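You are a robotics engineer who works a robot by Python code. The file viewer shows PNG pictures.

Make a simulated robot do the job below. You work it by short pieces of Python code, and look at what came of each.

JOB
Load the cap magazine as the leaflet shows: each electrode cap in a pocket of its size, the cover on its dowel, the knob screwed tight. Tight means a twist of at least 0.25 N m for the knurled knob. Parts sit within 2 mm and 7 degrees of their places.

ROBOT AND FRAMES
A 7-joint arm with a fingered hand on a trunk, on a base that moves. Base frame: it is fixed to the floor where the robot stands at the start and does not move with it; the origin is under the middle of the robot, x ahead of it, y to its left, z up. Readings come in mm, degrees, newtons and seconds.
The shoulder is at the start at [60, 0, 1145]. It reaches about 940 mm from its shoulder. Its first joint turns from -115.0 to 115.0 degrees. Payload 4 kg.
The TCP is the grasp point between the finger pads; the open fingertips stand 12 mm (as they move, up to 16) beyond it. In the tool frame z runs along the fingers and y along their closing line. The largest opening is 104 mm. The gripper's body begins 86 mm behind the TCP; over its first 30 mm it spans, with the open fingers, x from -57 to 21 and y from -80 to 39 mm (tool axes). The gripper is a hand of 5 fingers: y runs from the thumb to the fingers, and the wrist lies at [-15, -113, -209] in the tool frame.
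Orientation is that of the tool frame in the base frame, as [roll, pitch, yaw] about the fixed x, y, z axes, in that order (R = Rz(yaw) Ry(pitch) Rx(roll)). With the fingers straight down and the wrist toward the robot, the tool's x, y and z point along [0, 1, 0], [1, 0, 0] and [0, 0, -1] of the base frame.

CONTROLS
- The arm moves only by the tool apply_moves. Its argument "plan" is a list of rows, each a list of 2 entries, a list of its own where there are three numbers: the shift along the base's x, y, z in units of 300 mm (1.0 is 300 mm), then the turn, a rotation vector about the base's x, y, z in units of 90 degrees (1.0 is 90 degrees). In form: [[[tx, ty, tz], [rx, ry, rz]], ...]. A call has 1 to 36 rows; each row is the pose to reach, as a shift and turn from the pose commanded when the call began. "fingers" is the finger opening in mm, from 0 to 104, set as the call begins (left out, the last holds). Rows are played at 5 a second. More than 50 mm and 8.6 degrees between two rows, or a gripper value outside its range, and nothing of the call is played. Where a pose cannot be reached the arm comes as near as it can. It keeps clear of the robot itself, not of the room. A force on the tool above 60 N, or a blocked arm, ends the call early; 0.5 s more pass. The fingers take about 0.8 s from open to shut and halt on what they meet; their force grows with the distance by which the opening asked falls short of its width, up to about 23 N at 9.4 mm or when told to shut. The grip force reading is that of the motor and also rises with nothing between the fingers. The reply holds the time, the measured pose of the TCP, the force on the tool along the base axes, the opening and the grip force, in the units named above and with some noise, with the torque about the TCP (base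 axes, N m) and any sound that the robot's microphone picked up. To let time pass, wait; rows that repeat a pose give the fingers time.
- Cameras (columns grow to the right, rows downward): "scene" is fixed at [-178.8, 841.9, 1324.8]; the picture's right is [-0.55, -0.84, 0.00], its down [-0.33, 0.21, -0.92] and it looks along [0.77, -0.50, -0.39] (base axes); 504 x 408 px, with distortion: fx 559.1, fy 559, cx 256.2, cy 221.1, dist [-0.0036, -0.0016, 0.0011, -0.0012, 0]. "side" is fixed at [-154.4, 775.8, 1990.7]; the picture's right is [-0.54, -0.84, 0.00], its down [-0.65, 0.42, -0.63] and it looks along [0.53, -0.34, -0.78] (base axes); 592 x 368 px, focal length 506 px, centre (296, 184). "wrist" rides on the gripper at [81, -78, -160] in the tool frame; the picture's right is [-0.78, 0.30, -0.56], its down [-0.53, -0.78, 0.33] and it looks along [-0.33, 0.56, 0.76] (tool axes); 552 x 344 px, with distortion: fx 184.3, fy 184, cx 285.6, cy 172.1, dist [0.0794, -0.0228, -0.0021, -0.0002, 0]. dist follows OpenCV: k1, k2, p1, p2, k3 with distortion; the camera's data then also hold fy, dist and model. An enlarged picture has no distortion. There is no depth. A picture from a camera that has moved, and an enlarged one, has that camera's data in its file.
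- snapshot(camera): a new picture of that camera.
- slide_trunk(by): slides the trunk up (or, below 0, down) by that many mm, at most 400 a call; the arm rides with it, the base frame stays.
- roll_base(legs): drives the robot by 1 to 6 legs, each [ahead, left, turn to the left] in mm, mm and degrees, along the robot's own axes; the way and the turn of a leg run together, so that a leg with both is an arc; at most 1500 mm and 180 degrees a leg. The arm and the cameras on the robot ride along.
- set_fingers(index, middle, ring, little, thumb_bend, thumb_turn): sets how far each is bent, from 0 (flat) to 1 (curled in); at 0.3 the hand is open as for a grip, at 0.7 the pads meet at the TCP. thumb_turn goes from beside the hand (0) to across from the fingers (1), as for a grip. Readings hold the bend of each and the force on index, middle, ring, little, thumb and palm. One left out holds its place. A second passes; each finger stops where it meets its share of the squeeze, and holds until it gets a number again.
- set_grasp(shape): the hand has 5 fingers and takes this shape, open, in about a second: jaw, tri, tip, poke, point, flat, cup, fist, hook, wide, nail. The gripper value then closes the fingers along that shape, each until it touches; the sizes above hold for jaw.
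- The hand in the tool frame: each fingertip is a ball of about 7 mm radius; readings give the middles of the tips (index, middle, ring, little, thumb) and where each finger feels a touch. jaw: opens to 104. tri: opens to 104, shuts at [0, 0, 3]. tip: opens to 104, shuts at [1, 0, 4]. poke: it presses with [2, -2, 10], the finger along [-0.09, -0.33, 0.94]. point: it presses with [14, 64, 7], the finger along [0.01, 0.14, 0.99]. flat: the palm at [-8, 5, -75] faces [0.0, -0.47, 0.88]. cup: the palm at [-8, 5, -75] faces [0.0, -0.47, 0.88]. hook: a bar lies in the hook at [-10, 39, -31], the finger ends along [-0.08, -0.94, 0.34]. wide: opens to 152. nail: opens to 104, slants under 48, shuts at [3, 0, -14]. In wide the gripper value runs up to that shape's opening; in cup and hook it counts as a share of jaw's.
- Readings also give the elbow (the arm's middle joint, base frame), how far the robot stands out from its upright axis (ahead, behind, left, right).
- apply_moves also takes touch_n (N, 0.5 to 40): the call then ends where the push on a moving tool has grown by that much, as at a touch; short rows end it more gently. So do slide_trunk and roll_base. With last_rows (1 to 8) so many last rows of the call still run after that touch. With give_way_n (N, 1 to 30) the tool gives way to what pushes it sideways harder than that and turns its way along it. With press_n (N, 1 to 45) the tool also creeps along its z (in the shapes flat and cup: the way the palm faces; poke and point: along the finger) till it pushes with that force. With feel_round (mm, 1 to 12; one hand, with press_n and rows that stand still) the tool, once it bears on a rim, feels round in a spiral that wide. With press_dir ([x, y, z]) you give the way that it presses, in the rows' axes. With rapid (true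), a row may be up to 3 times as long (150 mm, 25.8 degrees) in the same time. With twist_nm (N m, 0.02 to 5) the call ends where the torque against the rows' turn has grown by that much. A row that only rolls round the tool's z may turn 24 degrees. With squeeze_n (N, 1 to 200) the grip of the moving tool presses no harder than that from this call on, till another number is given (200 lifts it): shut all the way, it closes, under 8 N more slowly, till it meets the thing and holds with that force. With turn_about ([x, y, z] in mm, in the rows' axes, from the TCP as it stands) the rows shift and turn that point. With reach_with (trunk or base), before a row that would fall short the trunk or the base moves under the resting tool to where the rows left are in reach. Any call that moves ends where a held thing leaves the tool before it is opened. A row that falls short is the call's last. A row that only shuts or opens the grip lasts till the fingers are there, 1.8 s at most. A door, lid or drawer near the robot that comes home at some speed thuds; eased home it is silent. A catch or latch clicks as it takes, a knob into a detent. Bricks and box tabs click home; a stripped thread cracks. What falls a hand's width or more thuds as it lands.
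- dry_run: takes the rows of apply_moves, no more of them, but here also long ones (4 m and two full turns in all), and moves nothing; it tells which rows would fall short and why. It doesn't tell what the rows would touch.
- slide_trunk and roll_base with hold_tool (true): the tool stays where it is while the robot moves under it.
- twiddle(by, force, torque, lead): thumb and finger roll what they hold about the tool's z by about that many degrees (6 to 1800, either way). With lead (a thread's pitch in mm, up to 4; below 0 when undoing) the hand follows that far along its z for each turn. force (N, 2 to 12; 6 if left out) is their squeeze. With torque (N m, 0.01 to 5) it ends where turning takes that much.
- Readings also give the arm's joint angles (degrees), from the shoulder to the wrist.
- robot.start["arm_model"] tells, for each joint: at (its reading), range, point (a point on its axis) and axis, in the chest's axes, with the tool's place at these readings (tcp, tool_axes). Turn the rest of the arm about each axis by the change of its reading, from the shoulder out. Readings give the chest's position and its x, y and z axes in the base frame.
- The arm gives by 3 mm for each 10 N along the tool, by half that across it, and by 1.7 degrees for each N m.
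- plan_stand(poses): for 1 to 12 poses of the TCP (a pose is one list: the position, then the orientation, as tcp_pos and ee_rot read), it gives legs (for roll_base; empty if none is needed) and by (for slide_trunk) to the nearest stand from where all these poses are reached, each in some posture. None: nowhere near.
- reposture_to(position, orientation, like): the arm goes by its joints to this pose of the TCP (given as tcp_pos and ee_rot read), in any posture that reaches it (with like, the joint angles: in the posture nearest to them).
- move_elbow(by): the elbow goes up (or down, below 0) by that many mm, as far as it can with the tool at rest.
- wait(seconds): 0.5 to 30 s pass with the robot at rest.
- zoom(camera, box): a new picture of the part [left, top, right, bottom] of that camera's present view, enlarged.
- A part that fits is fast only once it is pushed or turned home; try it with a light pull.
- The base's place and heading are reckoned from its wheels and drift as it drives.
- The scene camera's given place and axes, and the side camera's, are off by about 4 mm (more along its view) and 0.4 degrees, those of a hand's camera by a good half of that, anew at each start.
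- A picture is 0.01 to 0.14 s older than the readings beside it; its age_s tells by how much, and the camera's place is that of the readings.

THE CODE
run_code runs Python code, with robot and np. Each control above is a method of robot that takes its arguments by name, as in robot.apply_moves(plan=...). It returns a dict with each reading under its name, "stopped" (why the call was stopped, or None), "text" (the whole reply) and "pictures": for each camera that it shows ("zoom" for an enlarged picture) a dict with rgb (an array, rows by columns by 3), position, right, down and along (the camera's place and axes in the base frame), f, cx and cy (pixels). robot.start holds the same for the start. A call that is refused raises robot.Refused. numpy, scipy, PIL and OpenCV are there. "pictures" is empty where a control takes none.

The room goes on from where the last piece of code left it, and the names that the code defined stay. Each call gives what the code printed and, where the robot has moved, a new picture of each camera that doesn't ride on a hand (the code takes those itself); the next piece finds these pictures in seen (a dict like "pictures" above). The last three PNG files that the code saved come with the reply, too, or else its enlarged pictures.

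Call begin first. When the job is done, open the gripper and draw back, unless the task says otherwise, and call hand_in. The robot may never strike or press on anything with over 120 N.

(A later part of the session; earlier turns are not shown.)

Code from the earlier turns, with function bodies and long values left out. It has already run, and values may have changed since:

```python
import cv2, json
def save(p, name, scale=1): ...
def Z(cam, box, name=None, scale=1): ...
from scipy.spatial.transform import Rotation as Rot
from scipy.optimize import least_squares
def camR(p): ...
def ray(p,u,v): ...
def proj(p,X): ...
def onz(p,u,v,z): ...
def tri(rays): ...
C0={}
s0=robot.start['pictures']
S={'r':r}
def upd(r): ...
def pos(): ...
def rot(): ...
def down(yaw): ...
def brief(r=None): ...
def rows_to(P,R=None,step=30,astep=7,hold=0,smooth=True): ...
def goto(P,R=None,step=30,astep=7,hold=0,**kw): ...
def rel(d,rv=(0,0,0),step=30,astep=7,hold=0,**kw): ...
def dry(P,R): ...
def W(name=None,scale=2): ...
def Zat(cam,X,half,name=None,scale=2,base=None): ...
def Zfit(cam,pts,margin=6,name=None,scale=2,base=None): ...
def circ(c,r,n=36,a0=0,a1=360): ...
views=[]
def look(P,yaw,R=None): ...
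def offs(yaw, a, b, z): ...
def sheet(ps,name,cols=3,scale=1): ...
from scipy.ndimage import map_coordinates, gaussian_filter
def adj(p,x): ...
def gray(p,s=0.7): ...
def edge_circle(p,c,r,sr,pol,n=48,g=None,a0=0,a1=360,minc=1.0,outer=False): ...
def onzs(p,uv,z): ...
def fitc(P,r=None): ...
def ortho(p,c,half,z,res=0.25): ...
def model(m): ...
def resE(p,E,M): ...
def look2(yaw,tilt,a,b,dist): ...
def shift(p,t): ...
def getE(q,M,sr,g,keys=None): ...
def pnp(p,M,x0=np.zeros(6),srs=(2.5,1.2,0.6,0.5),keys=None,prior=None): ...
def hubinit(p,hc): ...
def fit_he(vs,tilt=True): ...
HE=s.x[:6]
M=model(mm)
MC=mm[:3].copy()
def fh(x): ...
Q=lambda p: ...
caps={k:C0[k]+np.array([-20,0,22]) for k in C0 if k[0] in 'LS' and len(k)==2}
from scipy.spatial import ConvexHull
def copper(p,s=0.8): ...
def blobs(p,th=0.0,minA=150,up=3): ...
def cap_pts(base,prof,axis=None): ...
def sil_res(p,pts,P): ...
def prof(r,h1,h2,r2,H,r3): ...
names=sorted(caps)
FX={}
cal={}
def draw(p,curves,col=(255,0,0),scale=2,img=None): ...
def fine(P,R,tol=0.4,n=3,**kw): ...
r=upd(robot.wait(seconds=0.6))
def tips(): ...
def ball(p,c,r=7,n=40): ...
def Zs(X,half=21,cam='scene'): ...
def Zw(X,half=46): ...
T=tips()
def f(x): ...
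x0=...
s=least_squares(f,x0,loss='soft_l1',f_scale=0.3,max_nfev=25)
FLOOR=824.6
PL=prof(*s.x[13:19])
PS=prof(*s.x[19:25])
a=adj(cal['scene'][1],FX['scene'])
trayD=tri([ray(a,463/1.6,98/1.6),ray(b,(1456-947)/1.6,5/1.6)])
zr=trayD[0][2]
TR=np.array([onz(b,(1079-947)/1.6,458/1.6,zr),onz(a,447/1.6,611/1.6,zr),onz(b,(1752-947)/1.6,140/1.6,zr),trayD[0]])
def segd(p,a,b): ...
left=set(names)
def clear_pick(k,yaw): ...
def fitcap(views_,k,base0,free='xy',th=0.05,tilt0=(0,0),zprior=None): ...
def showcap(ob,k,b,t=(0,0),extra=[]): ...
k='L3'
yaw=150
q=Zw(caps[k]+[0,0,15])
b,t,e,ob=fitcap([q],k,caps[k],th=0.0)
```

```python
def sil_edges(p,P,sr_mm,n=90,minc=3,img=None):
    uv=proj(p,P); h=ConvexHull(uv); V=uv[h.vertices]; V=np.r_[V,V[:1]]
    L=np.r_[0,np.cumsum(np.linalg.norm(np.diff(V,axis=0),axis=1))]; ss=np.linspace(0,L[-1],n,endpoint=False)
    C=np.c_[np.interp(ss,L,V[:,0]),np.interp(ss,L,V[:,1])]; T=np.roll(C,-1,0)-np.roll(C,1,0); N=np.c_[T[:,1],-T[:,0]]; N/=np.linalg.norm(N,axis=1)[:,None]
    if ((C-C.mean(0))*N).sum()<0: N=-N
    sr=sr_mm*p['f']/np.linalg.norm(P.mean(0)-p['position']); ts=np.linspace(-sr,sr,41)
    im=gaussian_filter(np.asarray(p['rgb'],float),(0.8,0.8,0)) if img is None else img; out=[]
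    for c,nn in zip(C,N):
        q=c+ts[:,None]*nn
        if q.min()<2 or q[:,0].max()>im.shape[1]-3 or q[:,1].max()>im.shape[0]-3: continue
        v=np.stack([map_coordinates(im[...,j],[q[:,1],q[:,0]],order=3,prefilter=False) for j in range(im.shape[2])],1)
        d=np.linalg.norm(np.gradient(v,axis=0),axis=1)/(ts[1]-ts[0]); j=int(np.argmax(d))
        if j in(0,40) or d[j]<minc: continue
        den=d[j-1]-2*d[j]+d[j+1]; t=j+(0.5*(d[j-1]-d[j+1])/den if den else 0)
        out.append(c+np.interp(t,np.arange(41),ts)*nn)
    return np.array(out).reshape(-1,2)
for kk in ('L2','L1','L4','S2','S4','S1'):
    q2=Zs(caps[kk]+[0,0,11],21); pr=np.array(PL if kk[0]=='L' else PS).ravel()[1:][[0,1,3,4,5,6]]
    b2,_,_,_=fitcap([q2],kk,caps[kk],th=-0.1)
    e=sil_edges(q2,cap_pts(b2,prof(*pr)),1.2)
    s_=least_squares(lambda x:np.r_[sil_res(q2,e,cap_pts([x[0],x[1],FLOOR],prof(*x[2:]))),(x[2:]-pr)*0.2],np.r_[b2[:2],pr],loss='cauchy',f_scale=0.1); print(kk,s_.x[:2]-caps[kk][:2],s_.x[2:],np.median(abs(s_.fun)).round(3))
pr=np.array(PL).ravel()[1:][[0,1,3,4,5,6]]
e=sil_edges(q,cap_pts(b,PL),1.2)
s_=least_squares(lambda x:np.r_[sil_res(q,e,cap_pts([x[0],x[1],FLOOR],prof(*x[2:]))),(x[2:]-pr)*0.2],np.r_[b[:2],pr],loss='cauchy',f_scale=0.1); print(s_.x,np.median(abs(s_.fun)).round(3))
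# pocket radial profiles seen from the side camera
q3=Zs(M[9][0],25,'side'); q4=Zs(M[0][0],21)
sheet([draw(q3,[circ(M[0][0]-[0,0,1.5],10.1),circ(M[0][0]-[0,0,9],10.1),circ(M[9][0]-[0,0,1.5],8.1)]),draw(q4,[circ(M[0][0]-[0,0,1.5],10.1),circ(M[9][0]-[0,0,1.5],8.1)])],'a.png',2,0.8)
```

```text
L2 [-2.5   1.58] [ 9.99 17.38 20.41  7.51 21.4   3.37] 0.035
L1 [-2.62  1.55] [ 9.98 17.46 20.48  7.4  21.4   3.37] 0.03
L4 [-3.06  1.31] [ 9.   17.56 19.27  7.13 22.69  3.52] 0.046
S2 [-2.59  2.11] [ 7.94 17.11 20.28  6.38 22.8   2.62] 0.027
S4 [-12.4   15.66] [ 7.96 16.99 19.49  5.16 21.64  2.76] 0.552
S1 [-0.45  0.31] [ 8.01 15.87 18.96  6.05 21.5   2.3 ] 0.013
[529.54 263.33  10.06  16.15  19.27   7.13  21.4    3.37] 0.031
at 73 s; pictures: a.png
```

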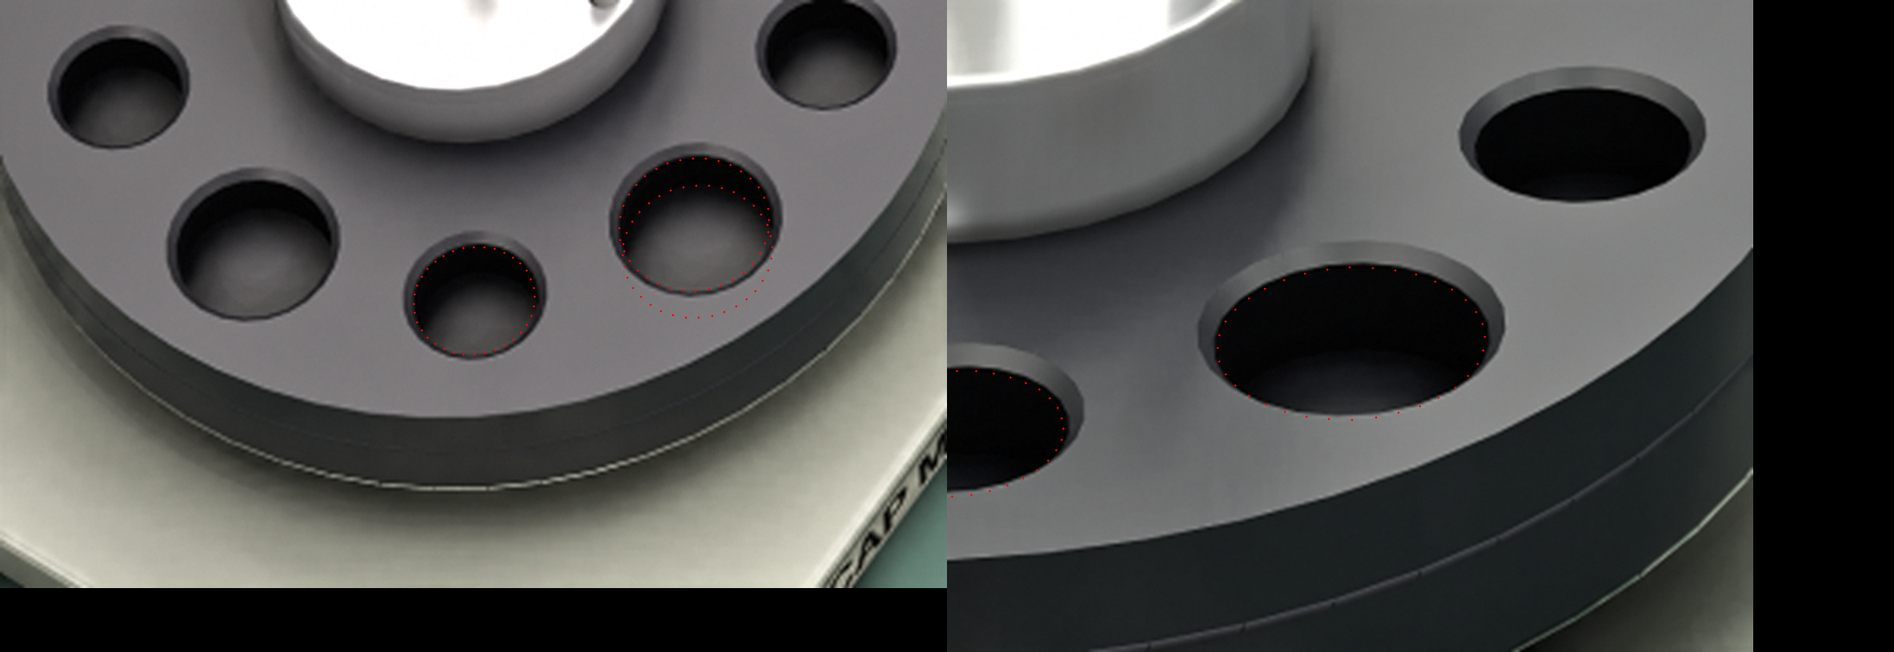

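```python
def refit_prof(ks,r):
    pr=np.array([16.5,19.6,r*0.78,22,r*0.35]); ob=[]
    mk=lambda pr:[(0,r),(pr[0],r),(pr[1],pr[2]),(pr[3],pr[4])]
    for kk in ks:
        for cam in ('scene','side'):
            q2=Zs(caps[kk]+[0,0,11],21,cam); b2,_,_,_=fitcap([q2],kk,caps[kk],th=-0.15)
            ob.append((q2,sil_edges(q2,cap_pts(b2,mk(pr)),1.5),b2))
    fn=lambda x:np.concatenate([sil_res(q2,e,cap_pts([x[5+2*i],x[6+2*i],FLOOR],mk(x))) for i,(q2,e,b2) in enumerate(ob)]+[(x[:5]-pr)*0.1])
    s_=least_squares(fn,np.r_[pr,np.concatenate([o[2][:2] for o in ob])],loss='cauchy',f_scale=0.15); print(s_.x,np.median(abs(s_.fun)).round(3)); return mk(s_.x[:5])
PL=[(0,10),(16.3,10),(19.6,7.9),(22,3.6)]; PS=[(0,8),(16.3,8),(19.6,6.2),(22,2.6)]
PL=refit_prof(['L1','L2','L3'],10); PS=refit_prof(['S1','S2'],8)
def fitcap2(views_,k,base0,free='xy',tilt0=(0,0),srs=(1.5,0.8,0.5),zprior=None,tprior=None):
    pr=PL if k[0]=='L' else PS
    def un(x):
        if free=='xy': return np.r_[x[:2],base0[2]],tilt0
        if free=='xyz': return x[:3],tilt0
        return x[:3],x[3:5]
    x=np.r_[base0,tilt0][:{'xy':2,'xyz':3,'all':5}[free]].astype(float)
    for sr in srs:
        b,t=un(x); ob=[(q,sil_edges(q,cap_pts(b,pr,t),sr,minc=1.5)) for q in views_]
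        def fn(x):
            b,t=un(x); P=cap_pts(b,pr,t); o=[sil_res(q,pp,P) for q,pp in ob]
            if zprior: o.append([(b[2]-base0[2])/zprior*0.1])
            if tprior: o.append(np.array(t)/tprior*0.1)
            return np.concatenate(o)
        s_=least_squares(fn,x,loss='cauchy',f_scale=max(0.1,sr/5)); x=s_.x
    b,t=un(x); return np.array(b),np.array(t),np.median(abs(s_.fun)),ob
def locate(k):
    q=Zw(caps[k]+[0,0,15]); b,t,e,ob=fitcap([q],k,caps[k],th=-0.15); b,t,e,ob=fitcap2([q],k,b)
    return b,e,ob
b,e,ob=locate(k); print(b,e)
GH=18.0
tgt=b+[0,0,GH]
fine([tgt[0],tgt[1],tgt[2]+22],down(yaw)); brief()
goto(tgt,down(yaw),step=8,hold=2); fine(tgt,down(yaw)); brief(); print(S['r']['fingertips'])
b2,e,ob=locate(k); print(b2,e,'cap in tool',rot().inv().apply(b2-pos()))
sheet(showcap(ob,k,b2)+[cv2.resize(Zs(pos(),25)['rgb'],None,fx=1.7,fy=1.7)],'a.png',2,0.8)
```

```text
[ 16.62  20.22   7.6   22.25   3.98 609.63 338.83 611.27 337.56 625.8  293.74 627.28 292.51 526.11 264.91 527.46 263.47] 0.057
[ 16.86  20.34   5.93  22.52   2.82 562.57 340.18 564.01 338.96 583.14 222.08 584.64 220.5 ] 0.065
[529.38 263.3  824.6 ] 0.049619122762462275
t 76.1 pos [529.4, 264.1, 866.6] rot [179.9, 0.0, 150.1] F [-0.3, 1.0, 0.3] T [-0.02, 0.0, -0.03] w 33.4 gf 0.0 ff [0.0, 0.0, 0.0, 0.0, 0.1, 0.1] stop None
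t 81.5 pos [528.6, 262.3, 843.6] rot [-179.8, 0.2, 149.6] F [1.1, -1.8, 13.0] T [-0.34, 0.16, 0.04] w 31.9 gf 0.0 ff [0.0, 0.0, 0.1, 0.1, 14.1, 0.0] stop None
[[-0.2, 22.4, 3.9], [-9.2, -4.1, -46.9], [-24.9, -6.6, -55.0], [-36.8, -8.1, -61.8], [-1.0, -24.3, 2.9]]
[528.61 263.64 824.6 ] 0.07233285675663166 cap in tool [ 0.73  1.23 18.99]
at 82 s; pictures: scene, side, a.png
```

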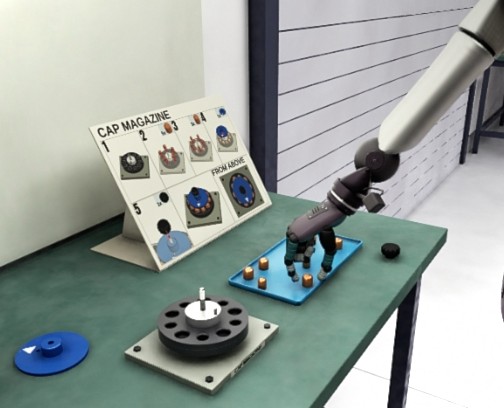

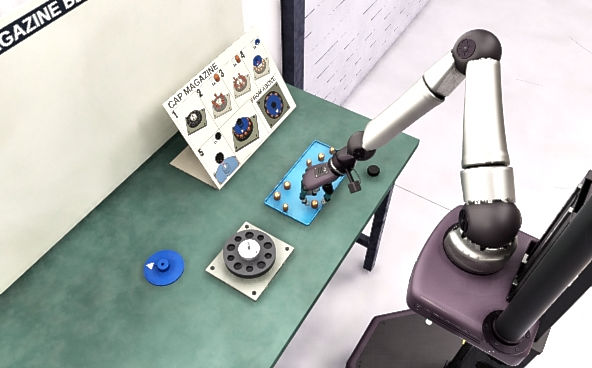

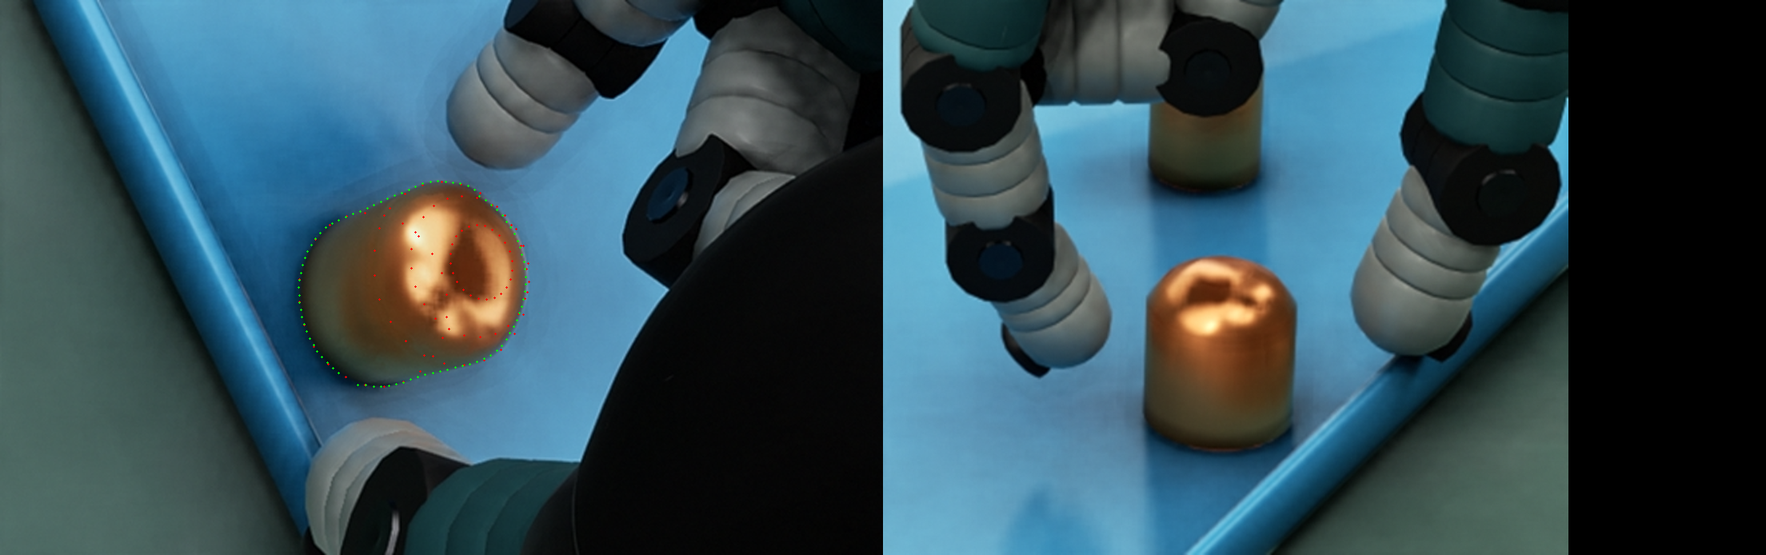

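```python
rel([0,0,35],hold=2); brief()
def meas(n=1):
    P=[]
    for i in range(n): upd(robot.wait(seconds=0.5)); P.append(np.r_[pos(),(rot()*down(yaw).inv()).as_rotvec(degrees=True)])
    return np.array(P)
print(meas(4)); 
p0=meas(1)[0]
for d in ([1,0,0],[1,0,0],[1,0,0],[-1,0,0],[-1,0,0],[-1,0,0],[0,1,0],[0,1,0],[0,-1,0],[0,-1,0],[0,0,-1],[0,0,-1],[0,0,-1],[0,0,1],[0,0,1],[0,0,1]):
    rel(d,hold=1); a=np.r_[pos()]; p1=meas(1)[0]; print(d,a-p0[:3],p1-p0,S['r']['trunk travel left (down, up)']); p0=p1
```

```text
t 82.5 pos [527.5, 264.2, 872.9] rot [179.6, -0.1, 149.7] F [-0.4, 0.4, -0.2] T [0.0, 0.0, 0.0] w 32.4 gf 0.1 ff [0.0, 0.0, 0.0, 0.0, 0.0, 0.0] stop None
[[527.9  264.   873.4    0.26  -0.15  -0.5 ]
 [527.9  264.   873.3    0.26  -0.15  -0.5 ]
 [527.9  264.   873.3    0.26  -0.15  -0.5 ]
 [527.9  264.   873.3    0.26  -0.15  -0.5 ]]
[1, 0, 0] [ 1.   0.9 -0.2] [ 1.   0.9 -0.4  0.   0.   0. ] [-725.0, 265.0]
[1, 0, 0] [ 1.3 -0.1  0.2] [ 1.3 -0.1  0.2  0.   0.   0. ] [-725.0, 265.0]
[1, 0, 0] [1.7 0.5 1.1] [1.8 0.5 1.1 0.  0.  0. ] [-725.0, 265.0]
[-1, 0, 0] [-0.1  0.   0. ] [-0.1 -0.1  0.   0.   0.   0. ] [-725.0, 265.0]
[-1, 0, 0] [-0.3 -0.1 -0.5] [-2.5 -0.3 -1.7  0.   0.   0. ] [-725.0, 265.0]
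[-1, 0, 0] [ 0.3 -0.6 -1.3] [ 0.1 -0.4 -1.4  0.   0.   0. ] [-725.0, 265.0]
[0, 1, 0] [-0.2  1.1  2.5] [-0.1  1.3  2.7  0.   0.   0. ] [-725.0, 265.0]
[0, 1, 0] [ 0.3  0.9 -1.9] [ 0.2  1.1 -1.7  0.   0.   0. ] [-725.0, 265.0]
[0, -1, 0] [-0.5 -0.4  0.6] [-0.5 -0.5  0.6  0.   0.   0. ] [-725.0, 265.0]
[0, -1, 0] [-0.1 -0.9  1.3] [ 0.  -1.1  1.4  0.   0.   0. ] [-725.0, 265.0]
[0, 0, -1] [-0.6 -0.1 -2. ] [-0.4   0.1  -2.1   0.14  0.04  0.1 ] [-725.0, 265.0]
[0, 0, -1] [-0.3 -0.2 -0.4] [ 0.   0.7 -0.2  0.   0.   0. ] [-725.0, 265.0]
[0, 0, -1] [ 0.1 -0.5 -2.5] [ 0.1 -0.5 -2.6  0.   0.   0. ] [-725.0, 265.0]
[0, 0, 1] [-1.5 -1.1  1.3] [-1.5 -1.1  1.5  0.   0.   0. ] [-725.0, 265.0]
[0, 0, 1] [0.2 0.6 2.4] [0.4 0.1 1.9 0.  0.  0. ] [-725.0, 265.0]
[0, 0, 1] [0.9 2.  1.4] [1.1 2.2 1.6 0.  0.  0. ] [-725.0, 265.0]
at 102 s; pictures: scene, side
```

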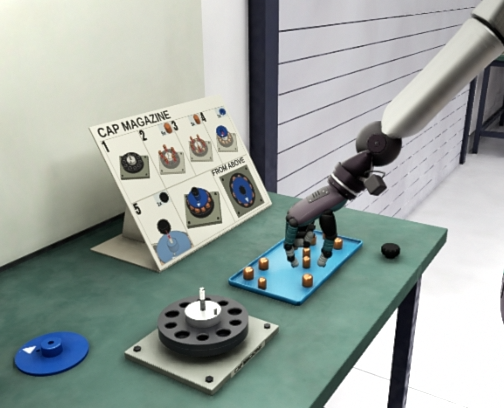

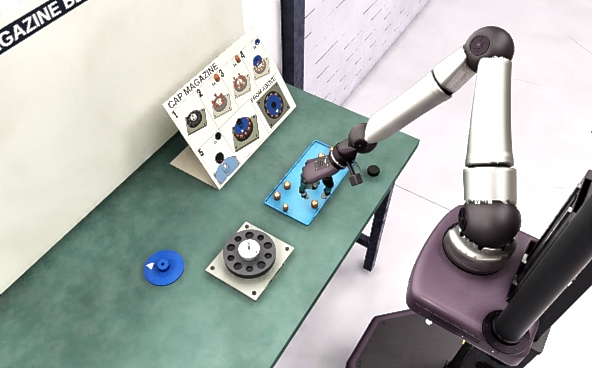

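```python
def relcap():
    q=Zw(caps[k]+[0,0,15]); b,t,e,ob=fitcap([q],k,caps[k],th=-0.15); b,t,e,ob=fitcap2([q],k,b,free='xyz')
    q2=Zs(pos()+[0,0,5],21)
    return b, q['position']-b, q['position'], q2
prev=relcap(); p0=pos(); ims=[prev[3]]
for d in ([0,0,0],[0,0,0],[1,0,0],[1,0,0],[-1,0,0],[-1,0,0],[0,0,-1],[0,0,-1],[0,0,1],[0,0,1]):
    rel(d,hold=1); upd(robot.wait(seconds=0.5)); c=relcap(); print(d,'read',pos()-p0,'campos',c[2]-prev[2],'true',c[1]-prev[1],'cap',c[0]); prev=c; p0=pos()
```

```text
[0, 0, 0] read [-0.1  0.  -0.1] campos [-0.1 -0.1 -0.1] true [-0.06 -0.03  0.  ] cap [528.59 264.68 823.16]
[0, 0, 0] read [ 0.1 -0.1  0.1] campos [ 0. -0. -0.] true [ 0.   -0.    0.01] cap [528.59 264.68 823.15]
[1, 0, 0] read [ 1.6 -2.9 -1.5] campos [ 1.  -1.1  2.2] true [-0.08 -0.45  0.02] cap [529.67 264.03 825.33]
[1, 0, 0] read [-0.1  1.   0.5] campos [ 2.1 -0.1 -2.5] true [ 1.84  0.74 -0.21] cap [529.92 263.19 823.04]
[-1, 0, 0] read [-0.7  0.7 -0.5] campos [-2.6 -0.1  1.4] true [-1.57 -0.83 -0.35] cap [528.89 263.92 824.79]
[-1, 0, 0] read [-2.1 -1.   1.5] campos [-0.8  0.1 -0.1] true [-1.56 -0.45  0.43] cap [529.65 264.47 824.25]
[0, 0, -1] read [ 0.4 -0.1 -2.7] campos [ 2.  -0.5 -2.7] true [ 0.53  0.76 -1.12] cap [531.11 263.21 822.67]
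[0, 0, -1] read [-0.2  0.1 -1.5] campos [0.1 1.2 0.7] true [ 0.16  0.34 -1.62] cap [531.05 264.07 824.99]
[0, 0, 1] read [1.3 0.3 2.1] campos [-2.  -1.4  0.5] true [ 0.27 -1.15  1.24] cap [528.78 263.81 824.26]
[0, 0, 1] read [ 0.6 -0.3  0.8] campos [1.  0.4 1. ] true [-0.66 -0.1   1.33] cap [530.44 264.31 823.93]
at 113 s; pictures: scene, side, 301_zoom.png, 305_zoom.png, 306_zoom.png
```

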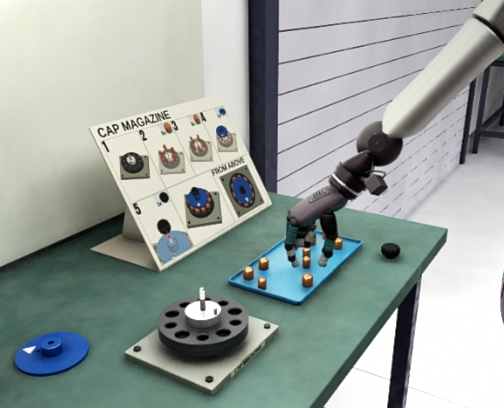

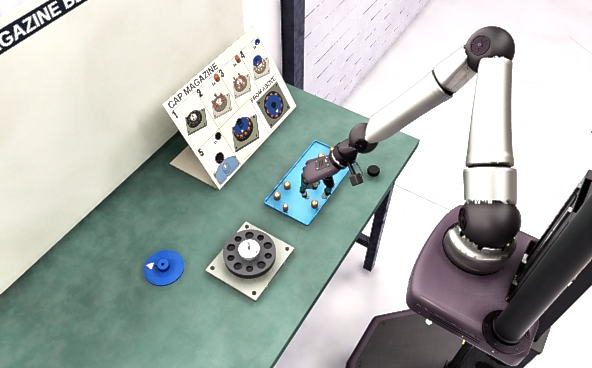

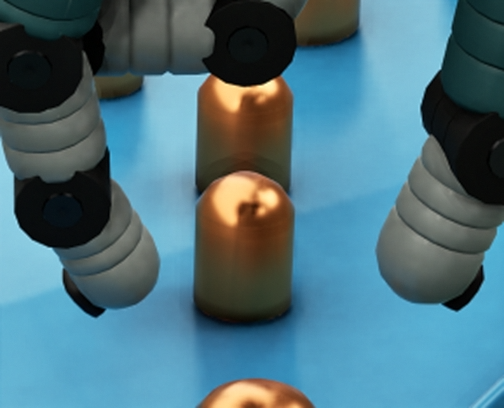

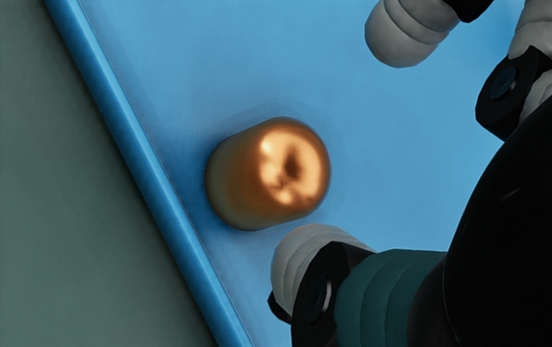

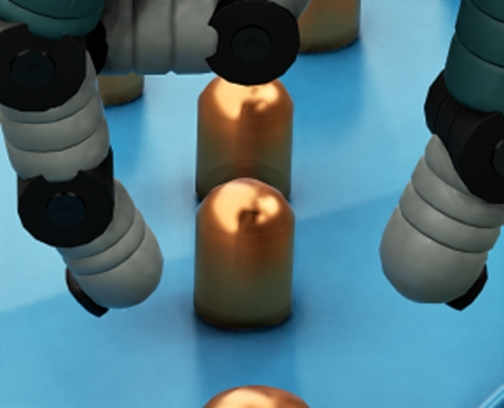

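```python
A=[];B=[]
for v in views:
    R_=Rot.from_euler('xyz',v['rot'],degrees=True); A.append(R_.inv().apply(v['p']['position']-v['pos'])); B.append(R_.inv()*Rot.from_matrix(camR(v['p']).T))
print(np.mean(A,0),np.std(A,0)); RM=Rot.concatenate(B).mean(); print(RM.as_matrix().T,np.std([(b_*RM.inv()).as_rotvec(degrees=True) for b_ in B],0))
TM=(np.mean(A,0)+np.array([81,-78,-160]))/2
# corrected mount
TMc=TM+RM.apply(HE[:3]); RMc=RM*Rot.from_rotvec(HE[3:6],degrees=True); print(TMc)
def toolof(q):
    R_=Rot.from_matrix(camR(q).T)*RMc.inv(); return np.array(q['position'])-R_.apply(TMc),R_
def intool(q,X):
    P,R_=toolof(q); return R_.inv().apply(np.array(X)-P)
def locate(k):
    q=Zw(caps[k]+[0,0,15]); b,t,e,ob=fitcap([q],k,caps[k],th=-0.15); b,t,e,ob=fitcap2([q],k,b,free='xyz')
    return b,e,ob,q
yaw=185
print(clear_pick('L3',185),clear_pick('L3',40), dry(caps[k]+[0,0,50],down(yaw)))
goto(caps[k]+[0,0,45],down(yaw),hold=3,fingers=30); upd(robot.wait(seconds=0.5)); brief(); print(S['r']['fingertips'],S['r']['joint angles'])
b,e,ob,q=locate(k); print(b,e,intool(q,b))
# where is the rim here?
sheet([draw(q,[np.linspace(TR[1],TR[2],200)],img=showcap(ob,k,b)[0])],'a.png',1)
```

```text
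[  80.32  -78.18 -159.94] [1.11 0.86 0.78]
[[-0.78  0.3  -0.56]
 [-0.53 -0.78  0.33]
 [-0.33  0.56  0.76]] [0.07 0.07 0.07]
[  81.18  -77.84 -159.65]
(np.float64(40.7), np.float64(4.9)) (np.float64(29.0), np.float64(6.1)) every row is in reach
fingertips at the last pose, as now bent (base frame): [[525.0, 287.0, 871.0], [536.0, 261.0, 922.0], [552.0, 259.0, 930.0], [564.0, 259.0, 937.0], [529.0, 240.0, 872.0]]
t 115.6 pos [526.1, 262.2, 870.7] rot [179.8, -0.1, -174.9] F [0.6, -0.1, 0.2] T [0.0, 0.04, -0.04] w 30.3 gf 0.0 ff [0.0, 0.0, 0.0, 0.0, 0.0, 0.1] stop None
[[0.3, 21.7, 4.1], [-9.2, -4.1, -46.9], [-24.9, -6.6, -55.0], [-36.0, -7.9, -62.8], [0.0, -23.5, 2.6]] [67.9, 77.4, 68.4, 102.8, -45.9, 42.6, -62.6]
[529.34 264.81 824.32] 0.053809564041316996 [-3.95  1.54 46.44]
at 116 s; pictures: scene, side, a.png
```

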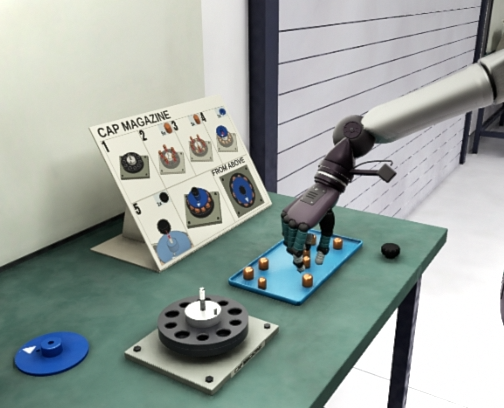

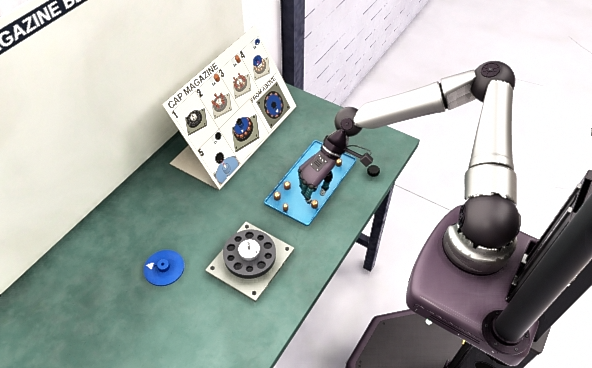

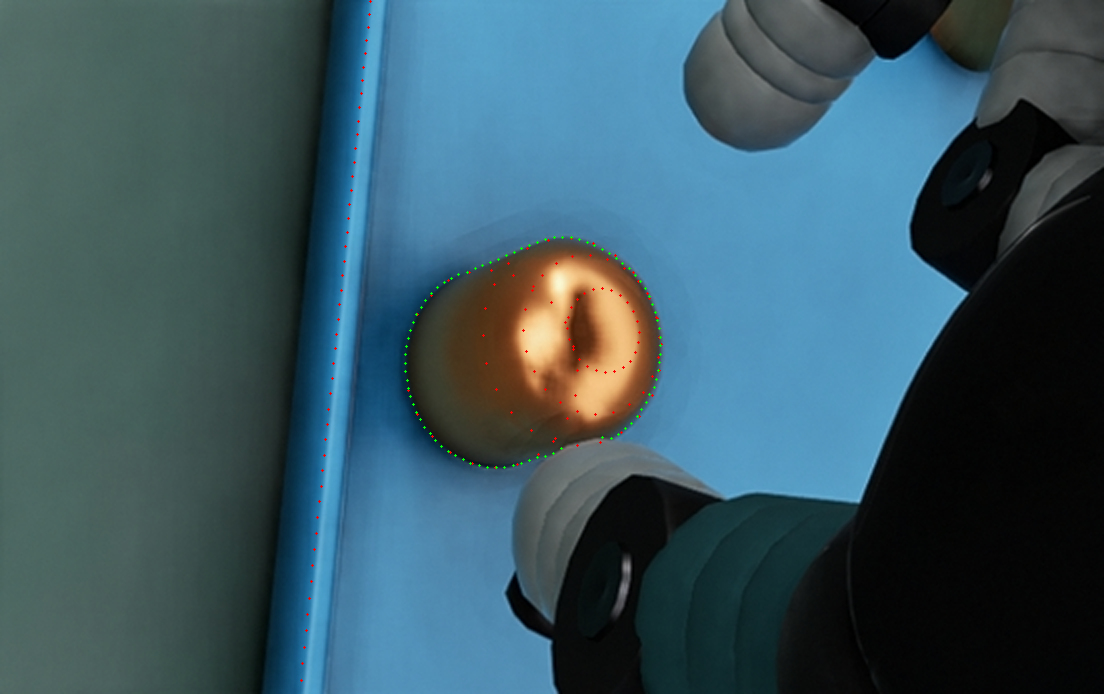

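```python
def level_rv(yaw): return (down(yaw)*rot().inv()).as_rotvec(degrees=True)
def align_pick(k,zt,want=(0.2,-0.4),**kw):
    b,e,ob,q=locate(k); c=intool(q,b); d=rot().apply(c-np.array([want[0],want[1],zt]))
    print('cap in tool',c,'err',round(e,3),'move',d); return d,ob,b
d,ob,b=align_pick(k,30); rel([d[0],d[1],0],hold=1); rel([0,0,d[2]],step=6,hold=2,touch_n=3)
d,ob,b=align_pick(k,18); rel(d,step=4,hold=2,touch_n=3); brief()
d,ob,b=align_pick(k,18)
ims=showcap(ob,k,b)
if np.linalg.norm(d)<1.5:
    r=rel([0,0,0],hold=5,fingers=0,squeeze_n=8); brief(); print(r['text'])
    d,ob,b=align_pick(k,18); ims+=showcap(ob,k,b)
sheet(ims,'a.png',2,0.8); save(Zs(pos(),25),'b.png',1.5)
```

```text
cap in tool [-3.95  1.54 46.44] err 0.053 move [  3.93   2.35 -16.45]
cap in tool [ 0.53 -0.68 29.65] err 0.059 move [ -0.33  -0.27 -11.65]
t 118.7 pos [531.0, 264.0, 840.4] rot [179.8, -0.1, -174.9] F [-0.7, 0.2, 0.2] T [0.02, 0.03, 0.01] w 30.3 gf 0.0 ff [0.0, 0.0, 0.1, 0.0, 0.0, 0.0] stop None
cap in tool [-0.56  0.01 17.96] err 0.066 move [0.72 0.47 0.04]
t 120.6 pos [531.1, 264.0, 840.4] rot [179.8, -0.1, -174.9] F [0.0, -0.6, -0.1] T [0.0, -0.01, -0.02] w 15.8 gf 8.0 ff [6.8, 0.1, 0.0, 0.0, 6.9, 0.1] stop None
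time_s: 120.6
tcp_pos: [531.1, 264.0, 840.4]
ee_rot: [179.8, -0.1, -174.9]
contact_force: [0.0, -0.6, -0.1]
mean force: [0.07, -0.04, 0.01]
torque: [0.0, -0.01, -0.02]
grip_width: 15.8
gripper_force: 8.0
shape: tip
bend: [0.63, 0.99, 1.0, 1.0, 0.65, 1.0]
finger forces: [6.8, 0.1, 0.0, 0.0, 6.9, 0.1]
fingertips: [[1.1, 16.2, 4.1], [-8.4, -2.4, -55.7], [-25.3, -6.1, -64.4], [-36.2, -7.3, -68.7], [-0.3, -14.4, 2.6]]
touch: [[1.5, 10.9, 4.3], -, -, -, [0.1, -7.7, 2.8]]
joint angles: [66.2, 80.2, 65.4, 100.9, -47.3, 40.4, -63.9]
elbow: [372.8, -105.3, 1204.3]
joints allow a turn about the tool's z of: [110.0, -150.0]
trunk travel left (down, up): [-725.0, 265.0]
robot x, y, heading: [60.4, 105.1, 23.5]
stands out: [558.0, 276.0, 276.0, 395.0]
chest position: [66.1, 105.5, 1143.2]
chest axes: [[0.9178, 0.397, -0.0013], [-0.397, 0.9178, 0.0005], [0.0014, 0.0, 1.0]]
cap in tool [ 0.01  1.84 17.66] err 0.068 move [-0.01  2.25  0.35]
at 121 s; pictures: scene, side, a.png, b.png
```

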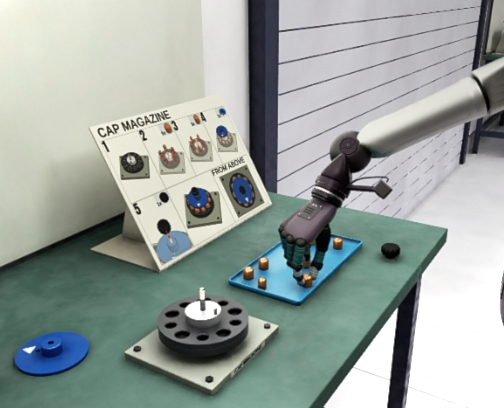

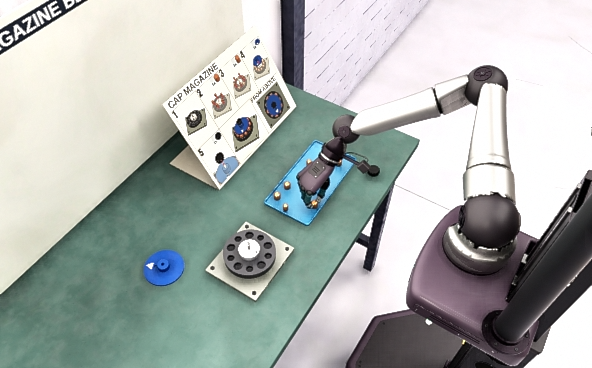

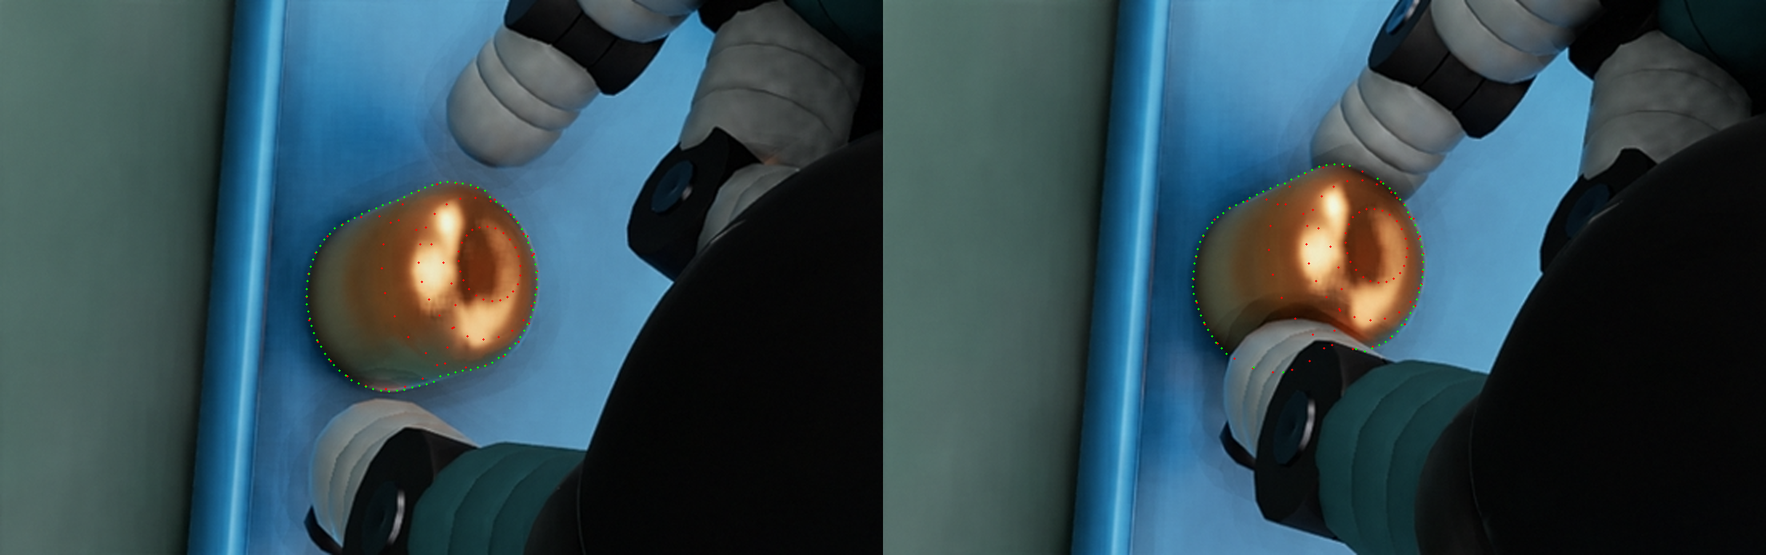

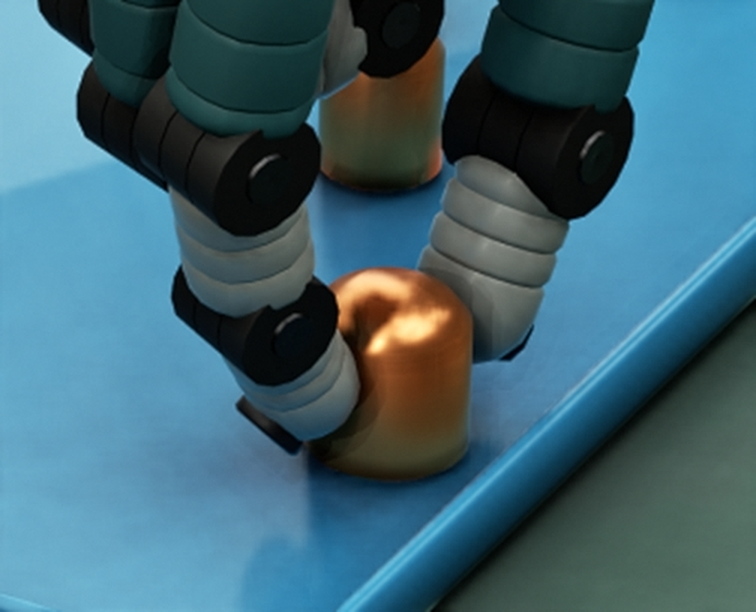

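```python
rel([0,0,40],step=8,hold=2); upd(robot.wait(seconds=0.5)); brief()
def held(k,c0=(0.2,1.5,18),t0=(0,0),q=None,tprior=None):
    if q is None: q=Zw(pos()+rot().apply([0,0,8]))
    P,R_=toolof(q); b0=P+R_.apply(c0)
    b,t,e,ob=fitcap2([q],k,b0,free='xyz',srs=(2,1),tilt0=t0)
    b,t,e,ob=fitcap2([q],k,b,free='all',srs=(1,0.7,0.5),tilt0=t0,tprior=tprior)
    return b,t,e,ob,q
b,t,e,ob,q=held(k); print(intool(q,b),t,e)
ims=showcap(ob,k,b,t)
qs=Zs(b+[0,0,10],21); b2,t2,e2,ob2=fitcap2([qs],k,b,free='all',srs=(2.5,1.5,0.7,0.5),zprior=1,tprior=3); print(b,b2,t2,e2)
sheet(ims+showcap(ob2,k,b2,t2),'a.png',2,0.8)
```

```text
t 122.6 pos [530.7, 265.3, 881.3] rot [179.8, -0.1, -174.9] F [0.7, -0.4, -1.6] T [0.02, 0.0, 0.01] w 15.7 gf 8.3 ff [7.1, 0.0, 0.0, 0.0, 7.1, 0.0] stop None
[ 0.93  1.02 15.33] [ 1.77 -1.93] 0.03509270018089989
[528.17 266.   866.17] [461.66 320.75 908.46] [ 0.16 -0.18] 0.08133521356808292
at 123 s; pictures: scene, side, a.png
```

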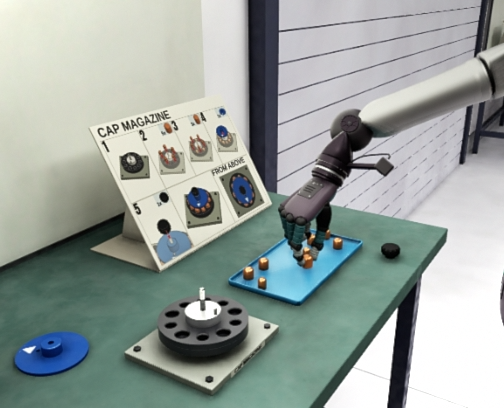

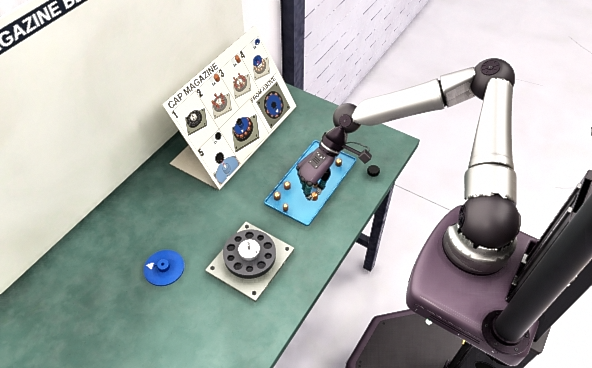

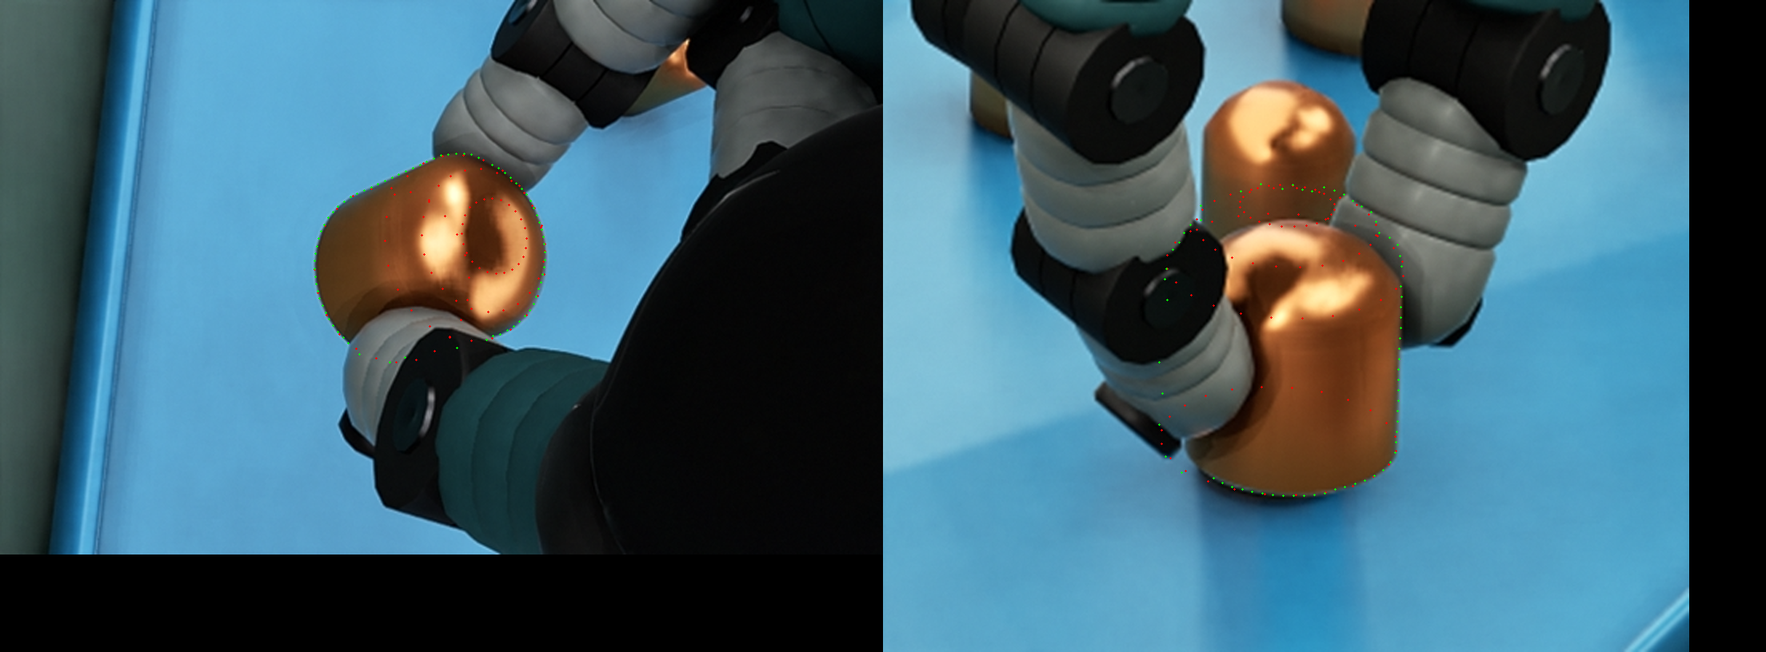

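```python
def pnp2(p,M,keys=None,srs=(2.5,1.2,0.6,0.5)):
    g=gray(p); x=np.zeros(6)
    for sr in srs:
        E=getE(adj(p,x),M,sr,g,keys)
        if sr>2: 
            E={k_:e for k_,e in E.items()}
        s_=least_squares(lambda x_:np.r_[resE(adj(p,x_),E,M),x_[:3]*0.03,x_[3:]*0.6],x,loss='cauchy',f_scale=max(0.08,sr/5)); x=s_.x
    return x,E,s_.fun
filled={}
def samepose(q,ref):
    q=dict(q)
    for n_ in ('position','right','down','along'): q[n_]=ref[n_]
    return q
def magview():
    b=Q(W()); pm=Q(Zfit('wrist',circ(MC,70),base=b,margin=3))
    keys=[k_ for k_ in M if k_ not in filled]
    x,E,fun=pnp2(pm,M,keys); qm=adj(pm,x)
    return qm,E,x,fun,b
def fitheld(q,k,c0,t0=(0,0),srs=(1.5,0.8,0.5)):
    P,R_=toolof(q); b0=P+R_.apply(c0)
    b,t,e,ob=fitcap2([q],k,b0,free='xy',srs=srs,tilt0=t0)
    return b,t,e,ob
def measure_place(k,pk,c0):
    qm,E,x,fun,bb=magview()
    qc=samepose(Zat('wrist',pos()+rot().apply([0,0,14]),46,base=bb),qm)
    b,t,e,ob=fitheld(qc,k,c0)
    b2,t2,e2,_=fitcap2([qc],k,b,free='all',srs=(0.7,0.5),zprior=0.02)
    d=M[pk][0]-b
    print('pnp',x,'inl',(abs(fun)<0.15).sum(),'/',len(fun),'| cap in tool',intool(qc,b),'e',round(e,3),'tilt',t2,'b2-b',b2-b,'| pocket-cap',d)
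    im1=draw(qm,[circ(*M[k_]) for k_ in M]); im2=showcap(ob,k,b,extra=[circ(*M[pk],n=72)])[0]
    return d,[im1,im2],b,qc
pk=6; print(M[pk]); cin=np.array([0.0,1.8,17.7])
rel([0,0,70],step=20)
P=M[pk][0]+[0,0,85]; print(dry(P,down(yaw)))
goto(P,down(yaw),hold=1); goto(M[pk][0]+[0,0,17.7+12]-down(yaw).apply([0,1.8,0]),down(yaw),step=12,hold=2); upd(robot.wait(seconds=0.5)); brief(); print(S['r']['joint angles'])
d,ims,b,qc=measure_place(k,pk,cin); sheet(ims,'a.png',2,0.8); save(Zs(b+[0,0,10],30),'b.png',1.5)
```

```text
(array([515.3 , 539.08, 867.05]), np.float64(11.625508369798663))
every row is in reach
fingertips at the last pose, as now bent (base frame): [[512.0, 555.0, 948.0], [523.0, 537.0, 1010.0], [540.0, 536.0, 1017.0], [552.0, 536.0, 1022.0], [516.0, 525.0, 949.0]]
STOP stopped in row 9: the held thing left the tool; the commanded pose is now the measured one
t 129.5 pos [512.4, 539.2, 896.5] rot [-180.0, -0.3, -174.8] F [1.0, 0.7, 1.0] T [0.0, 0.01, 0.03] w 0.0 gf 8.3 ff [0.1, 0.0, 0.0, 0.0, 0.1, 0.1] stop None
[25.3, 72.2, 62.5, 85.7, -44.7, 32.4, -36.7]
pnp [-0.1   1.81  0.88  0.05  0.03 -0.02] inl 446 / 459 | cap in tool [ 0.86  2.35 17.7 ] e 0.201 tilt [-0.36  2.67] b2-b [-1.02 -0.02 -0.  ] | pocket-cap [  4.95  -0.62 -10.95]
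at 130 s; pictures: scene, side, a.png, b.png
```

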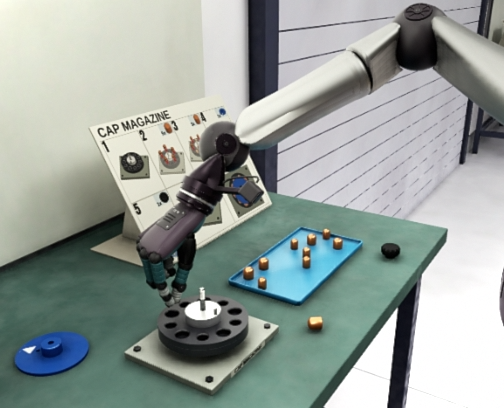

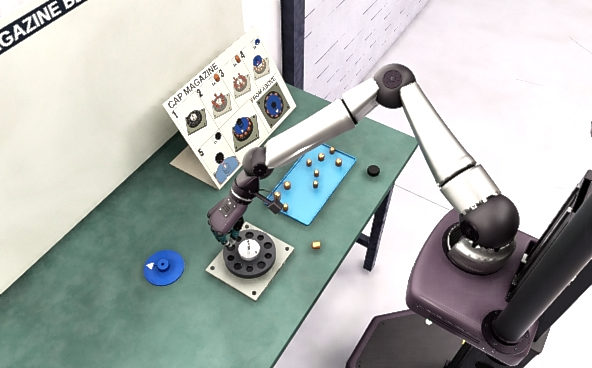

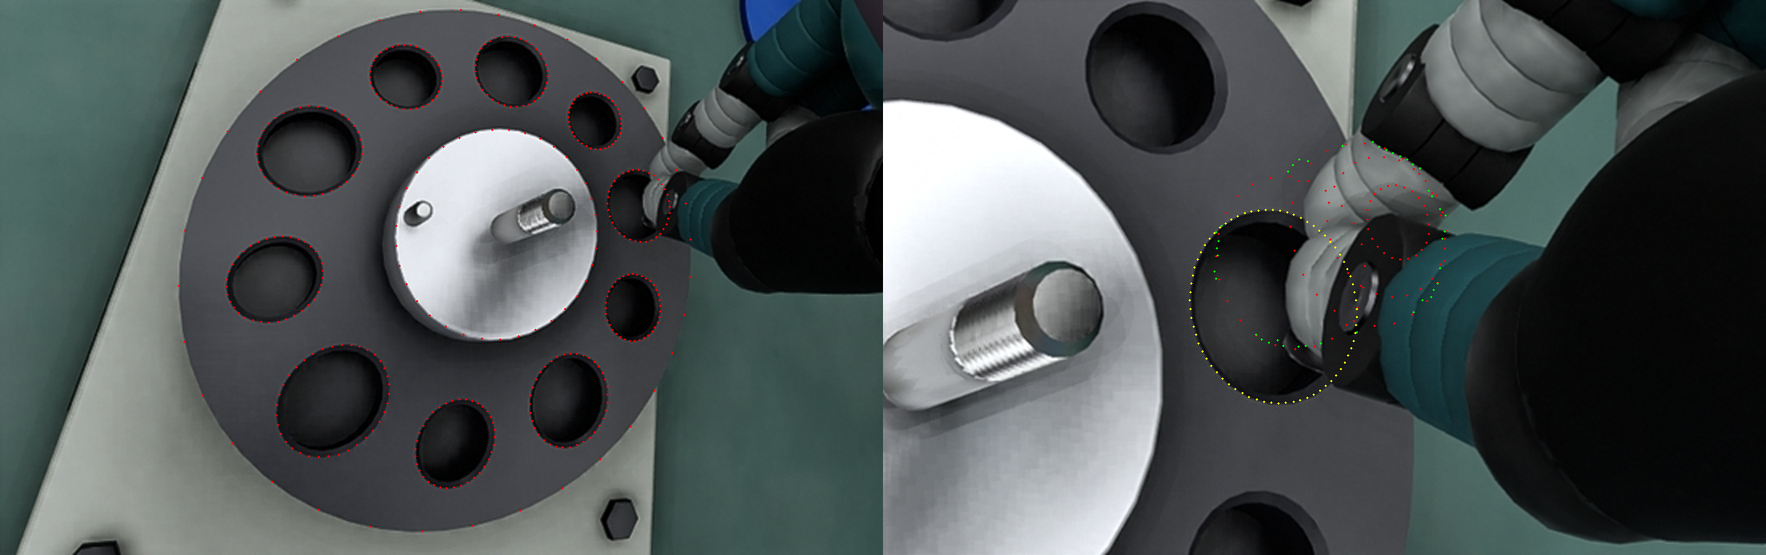

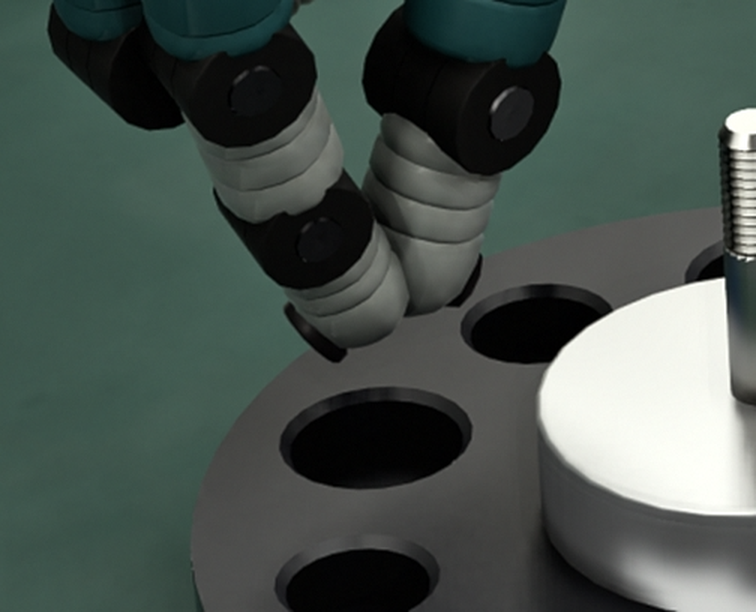

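```python
X=onz(adj(seen['side'],FX['side']),316,245,832); print(X)
a=Zs(X,25); a2=Zs(X,25,'side')
rel([0,0,70],step=20,hold=1); brief()
b_=Zs(X,25); b2_=Zs(X,25,'side')
sheet([a,a2,b_,b2_],'a.png',2,1.2)
```

```text
[414.81 336.99 832.  ]
t 130.9 pos [512.8, 538.4, 964.8] rot [-180.0, -0.3, -174.8] F [0.5, -0.1, 0.3] T [-0.01, -0.01, 0.01] w 0.0 gf 8.3 ff [0.1, 0.1, 0.1, 0.1, 0.0, 0.0] stop None
at 131 s; pictures: scene, side, a.png
```

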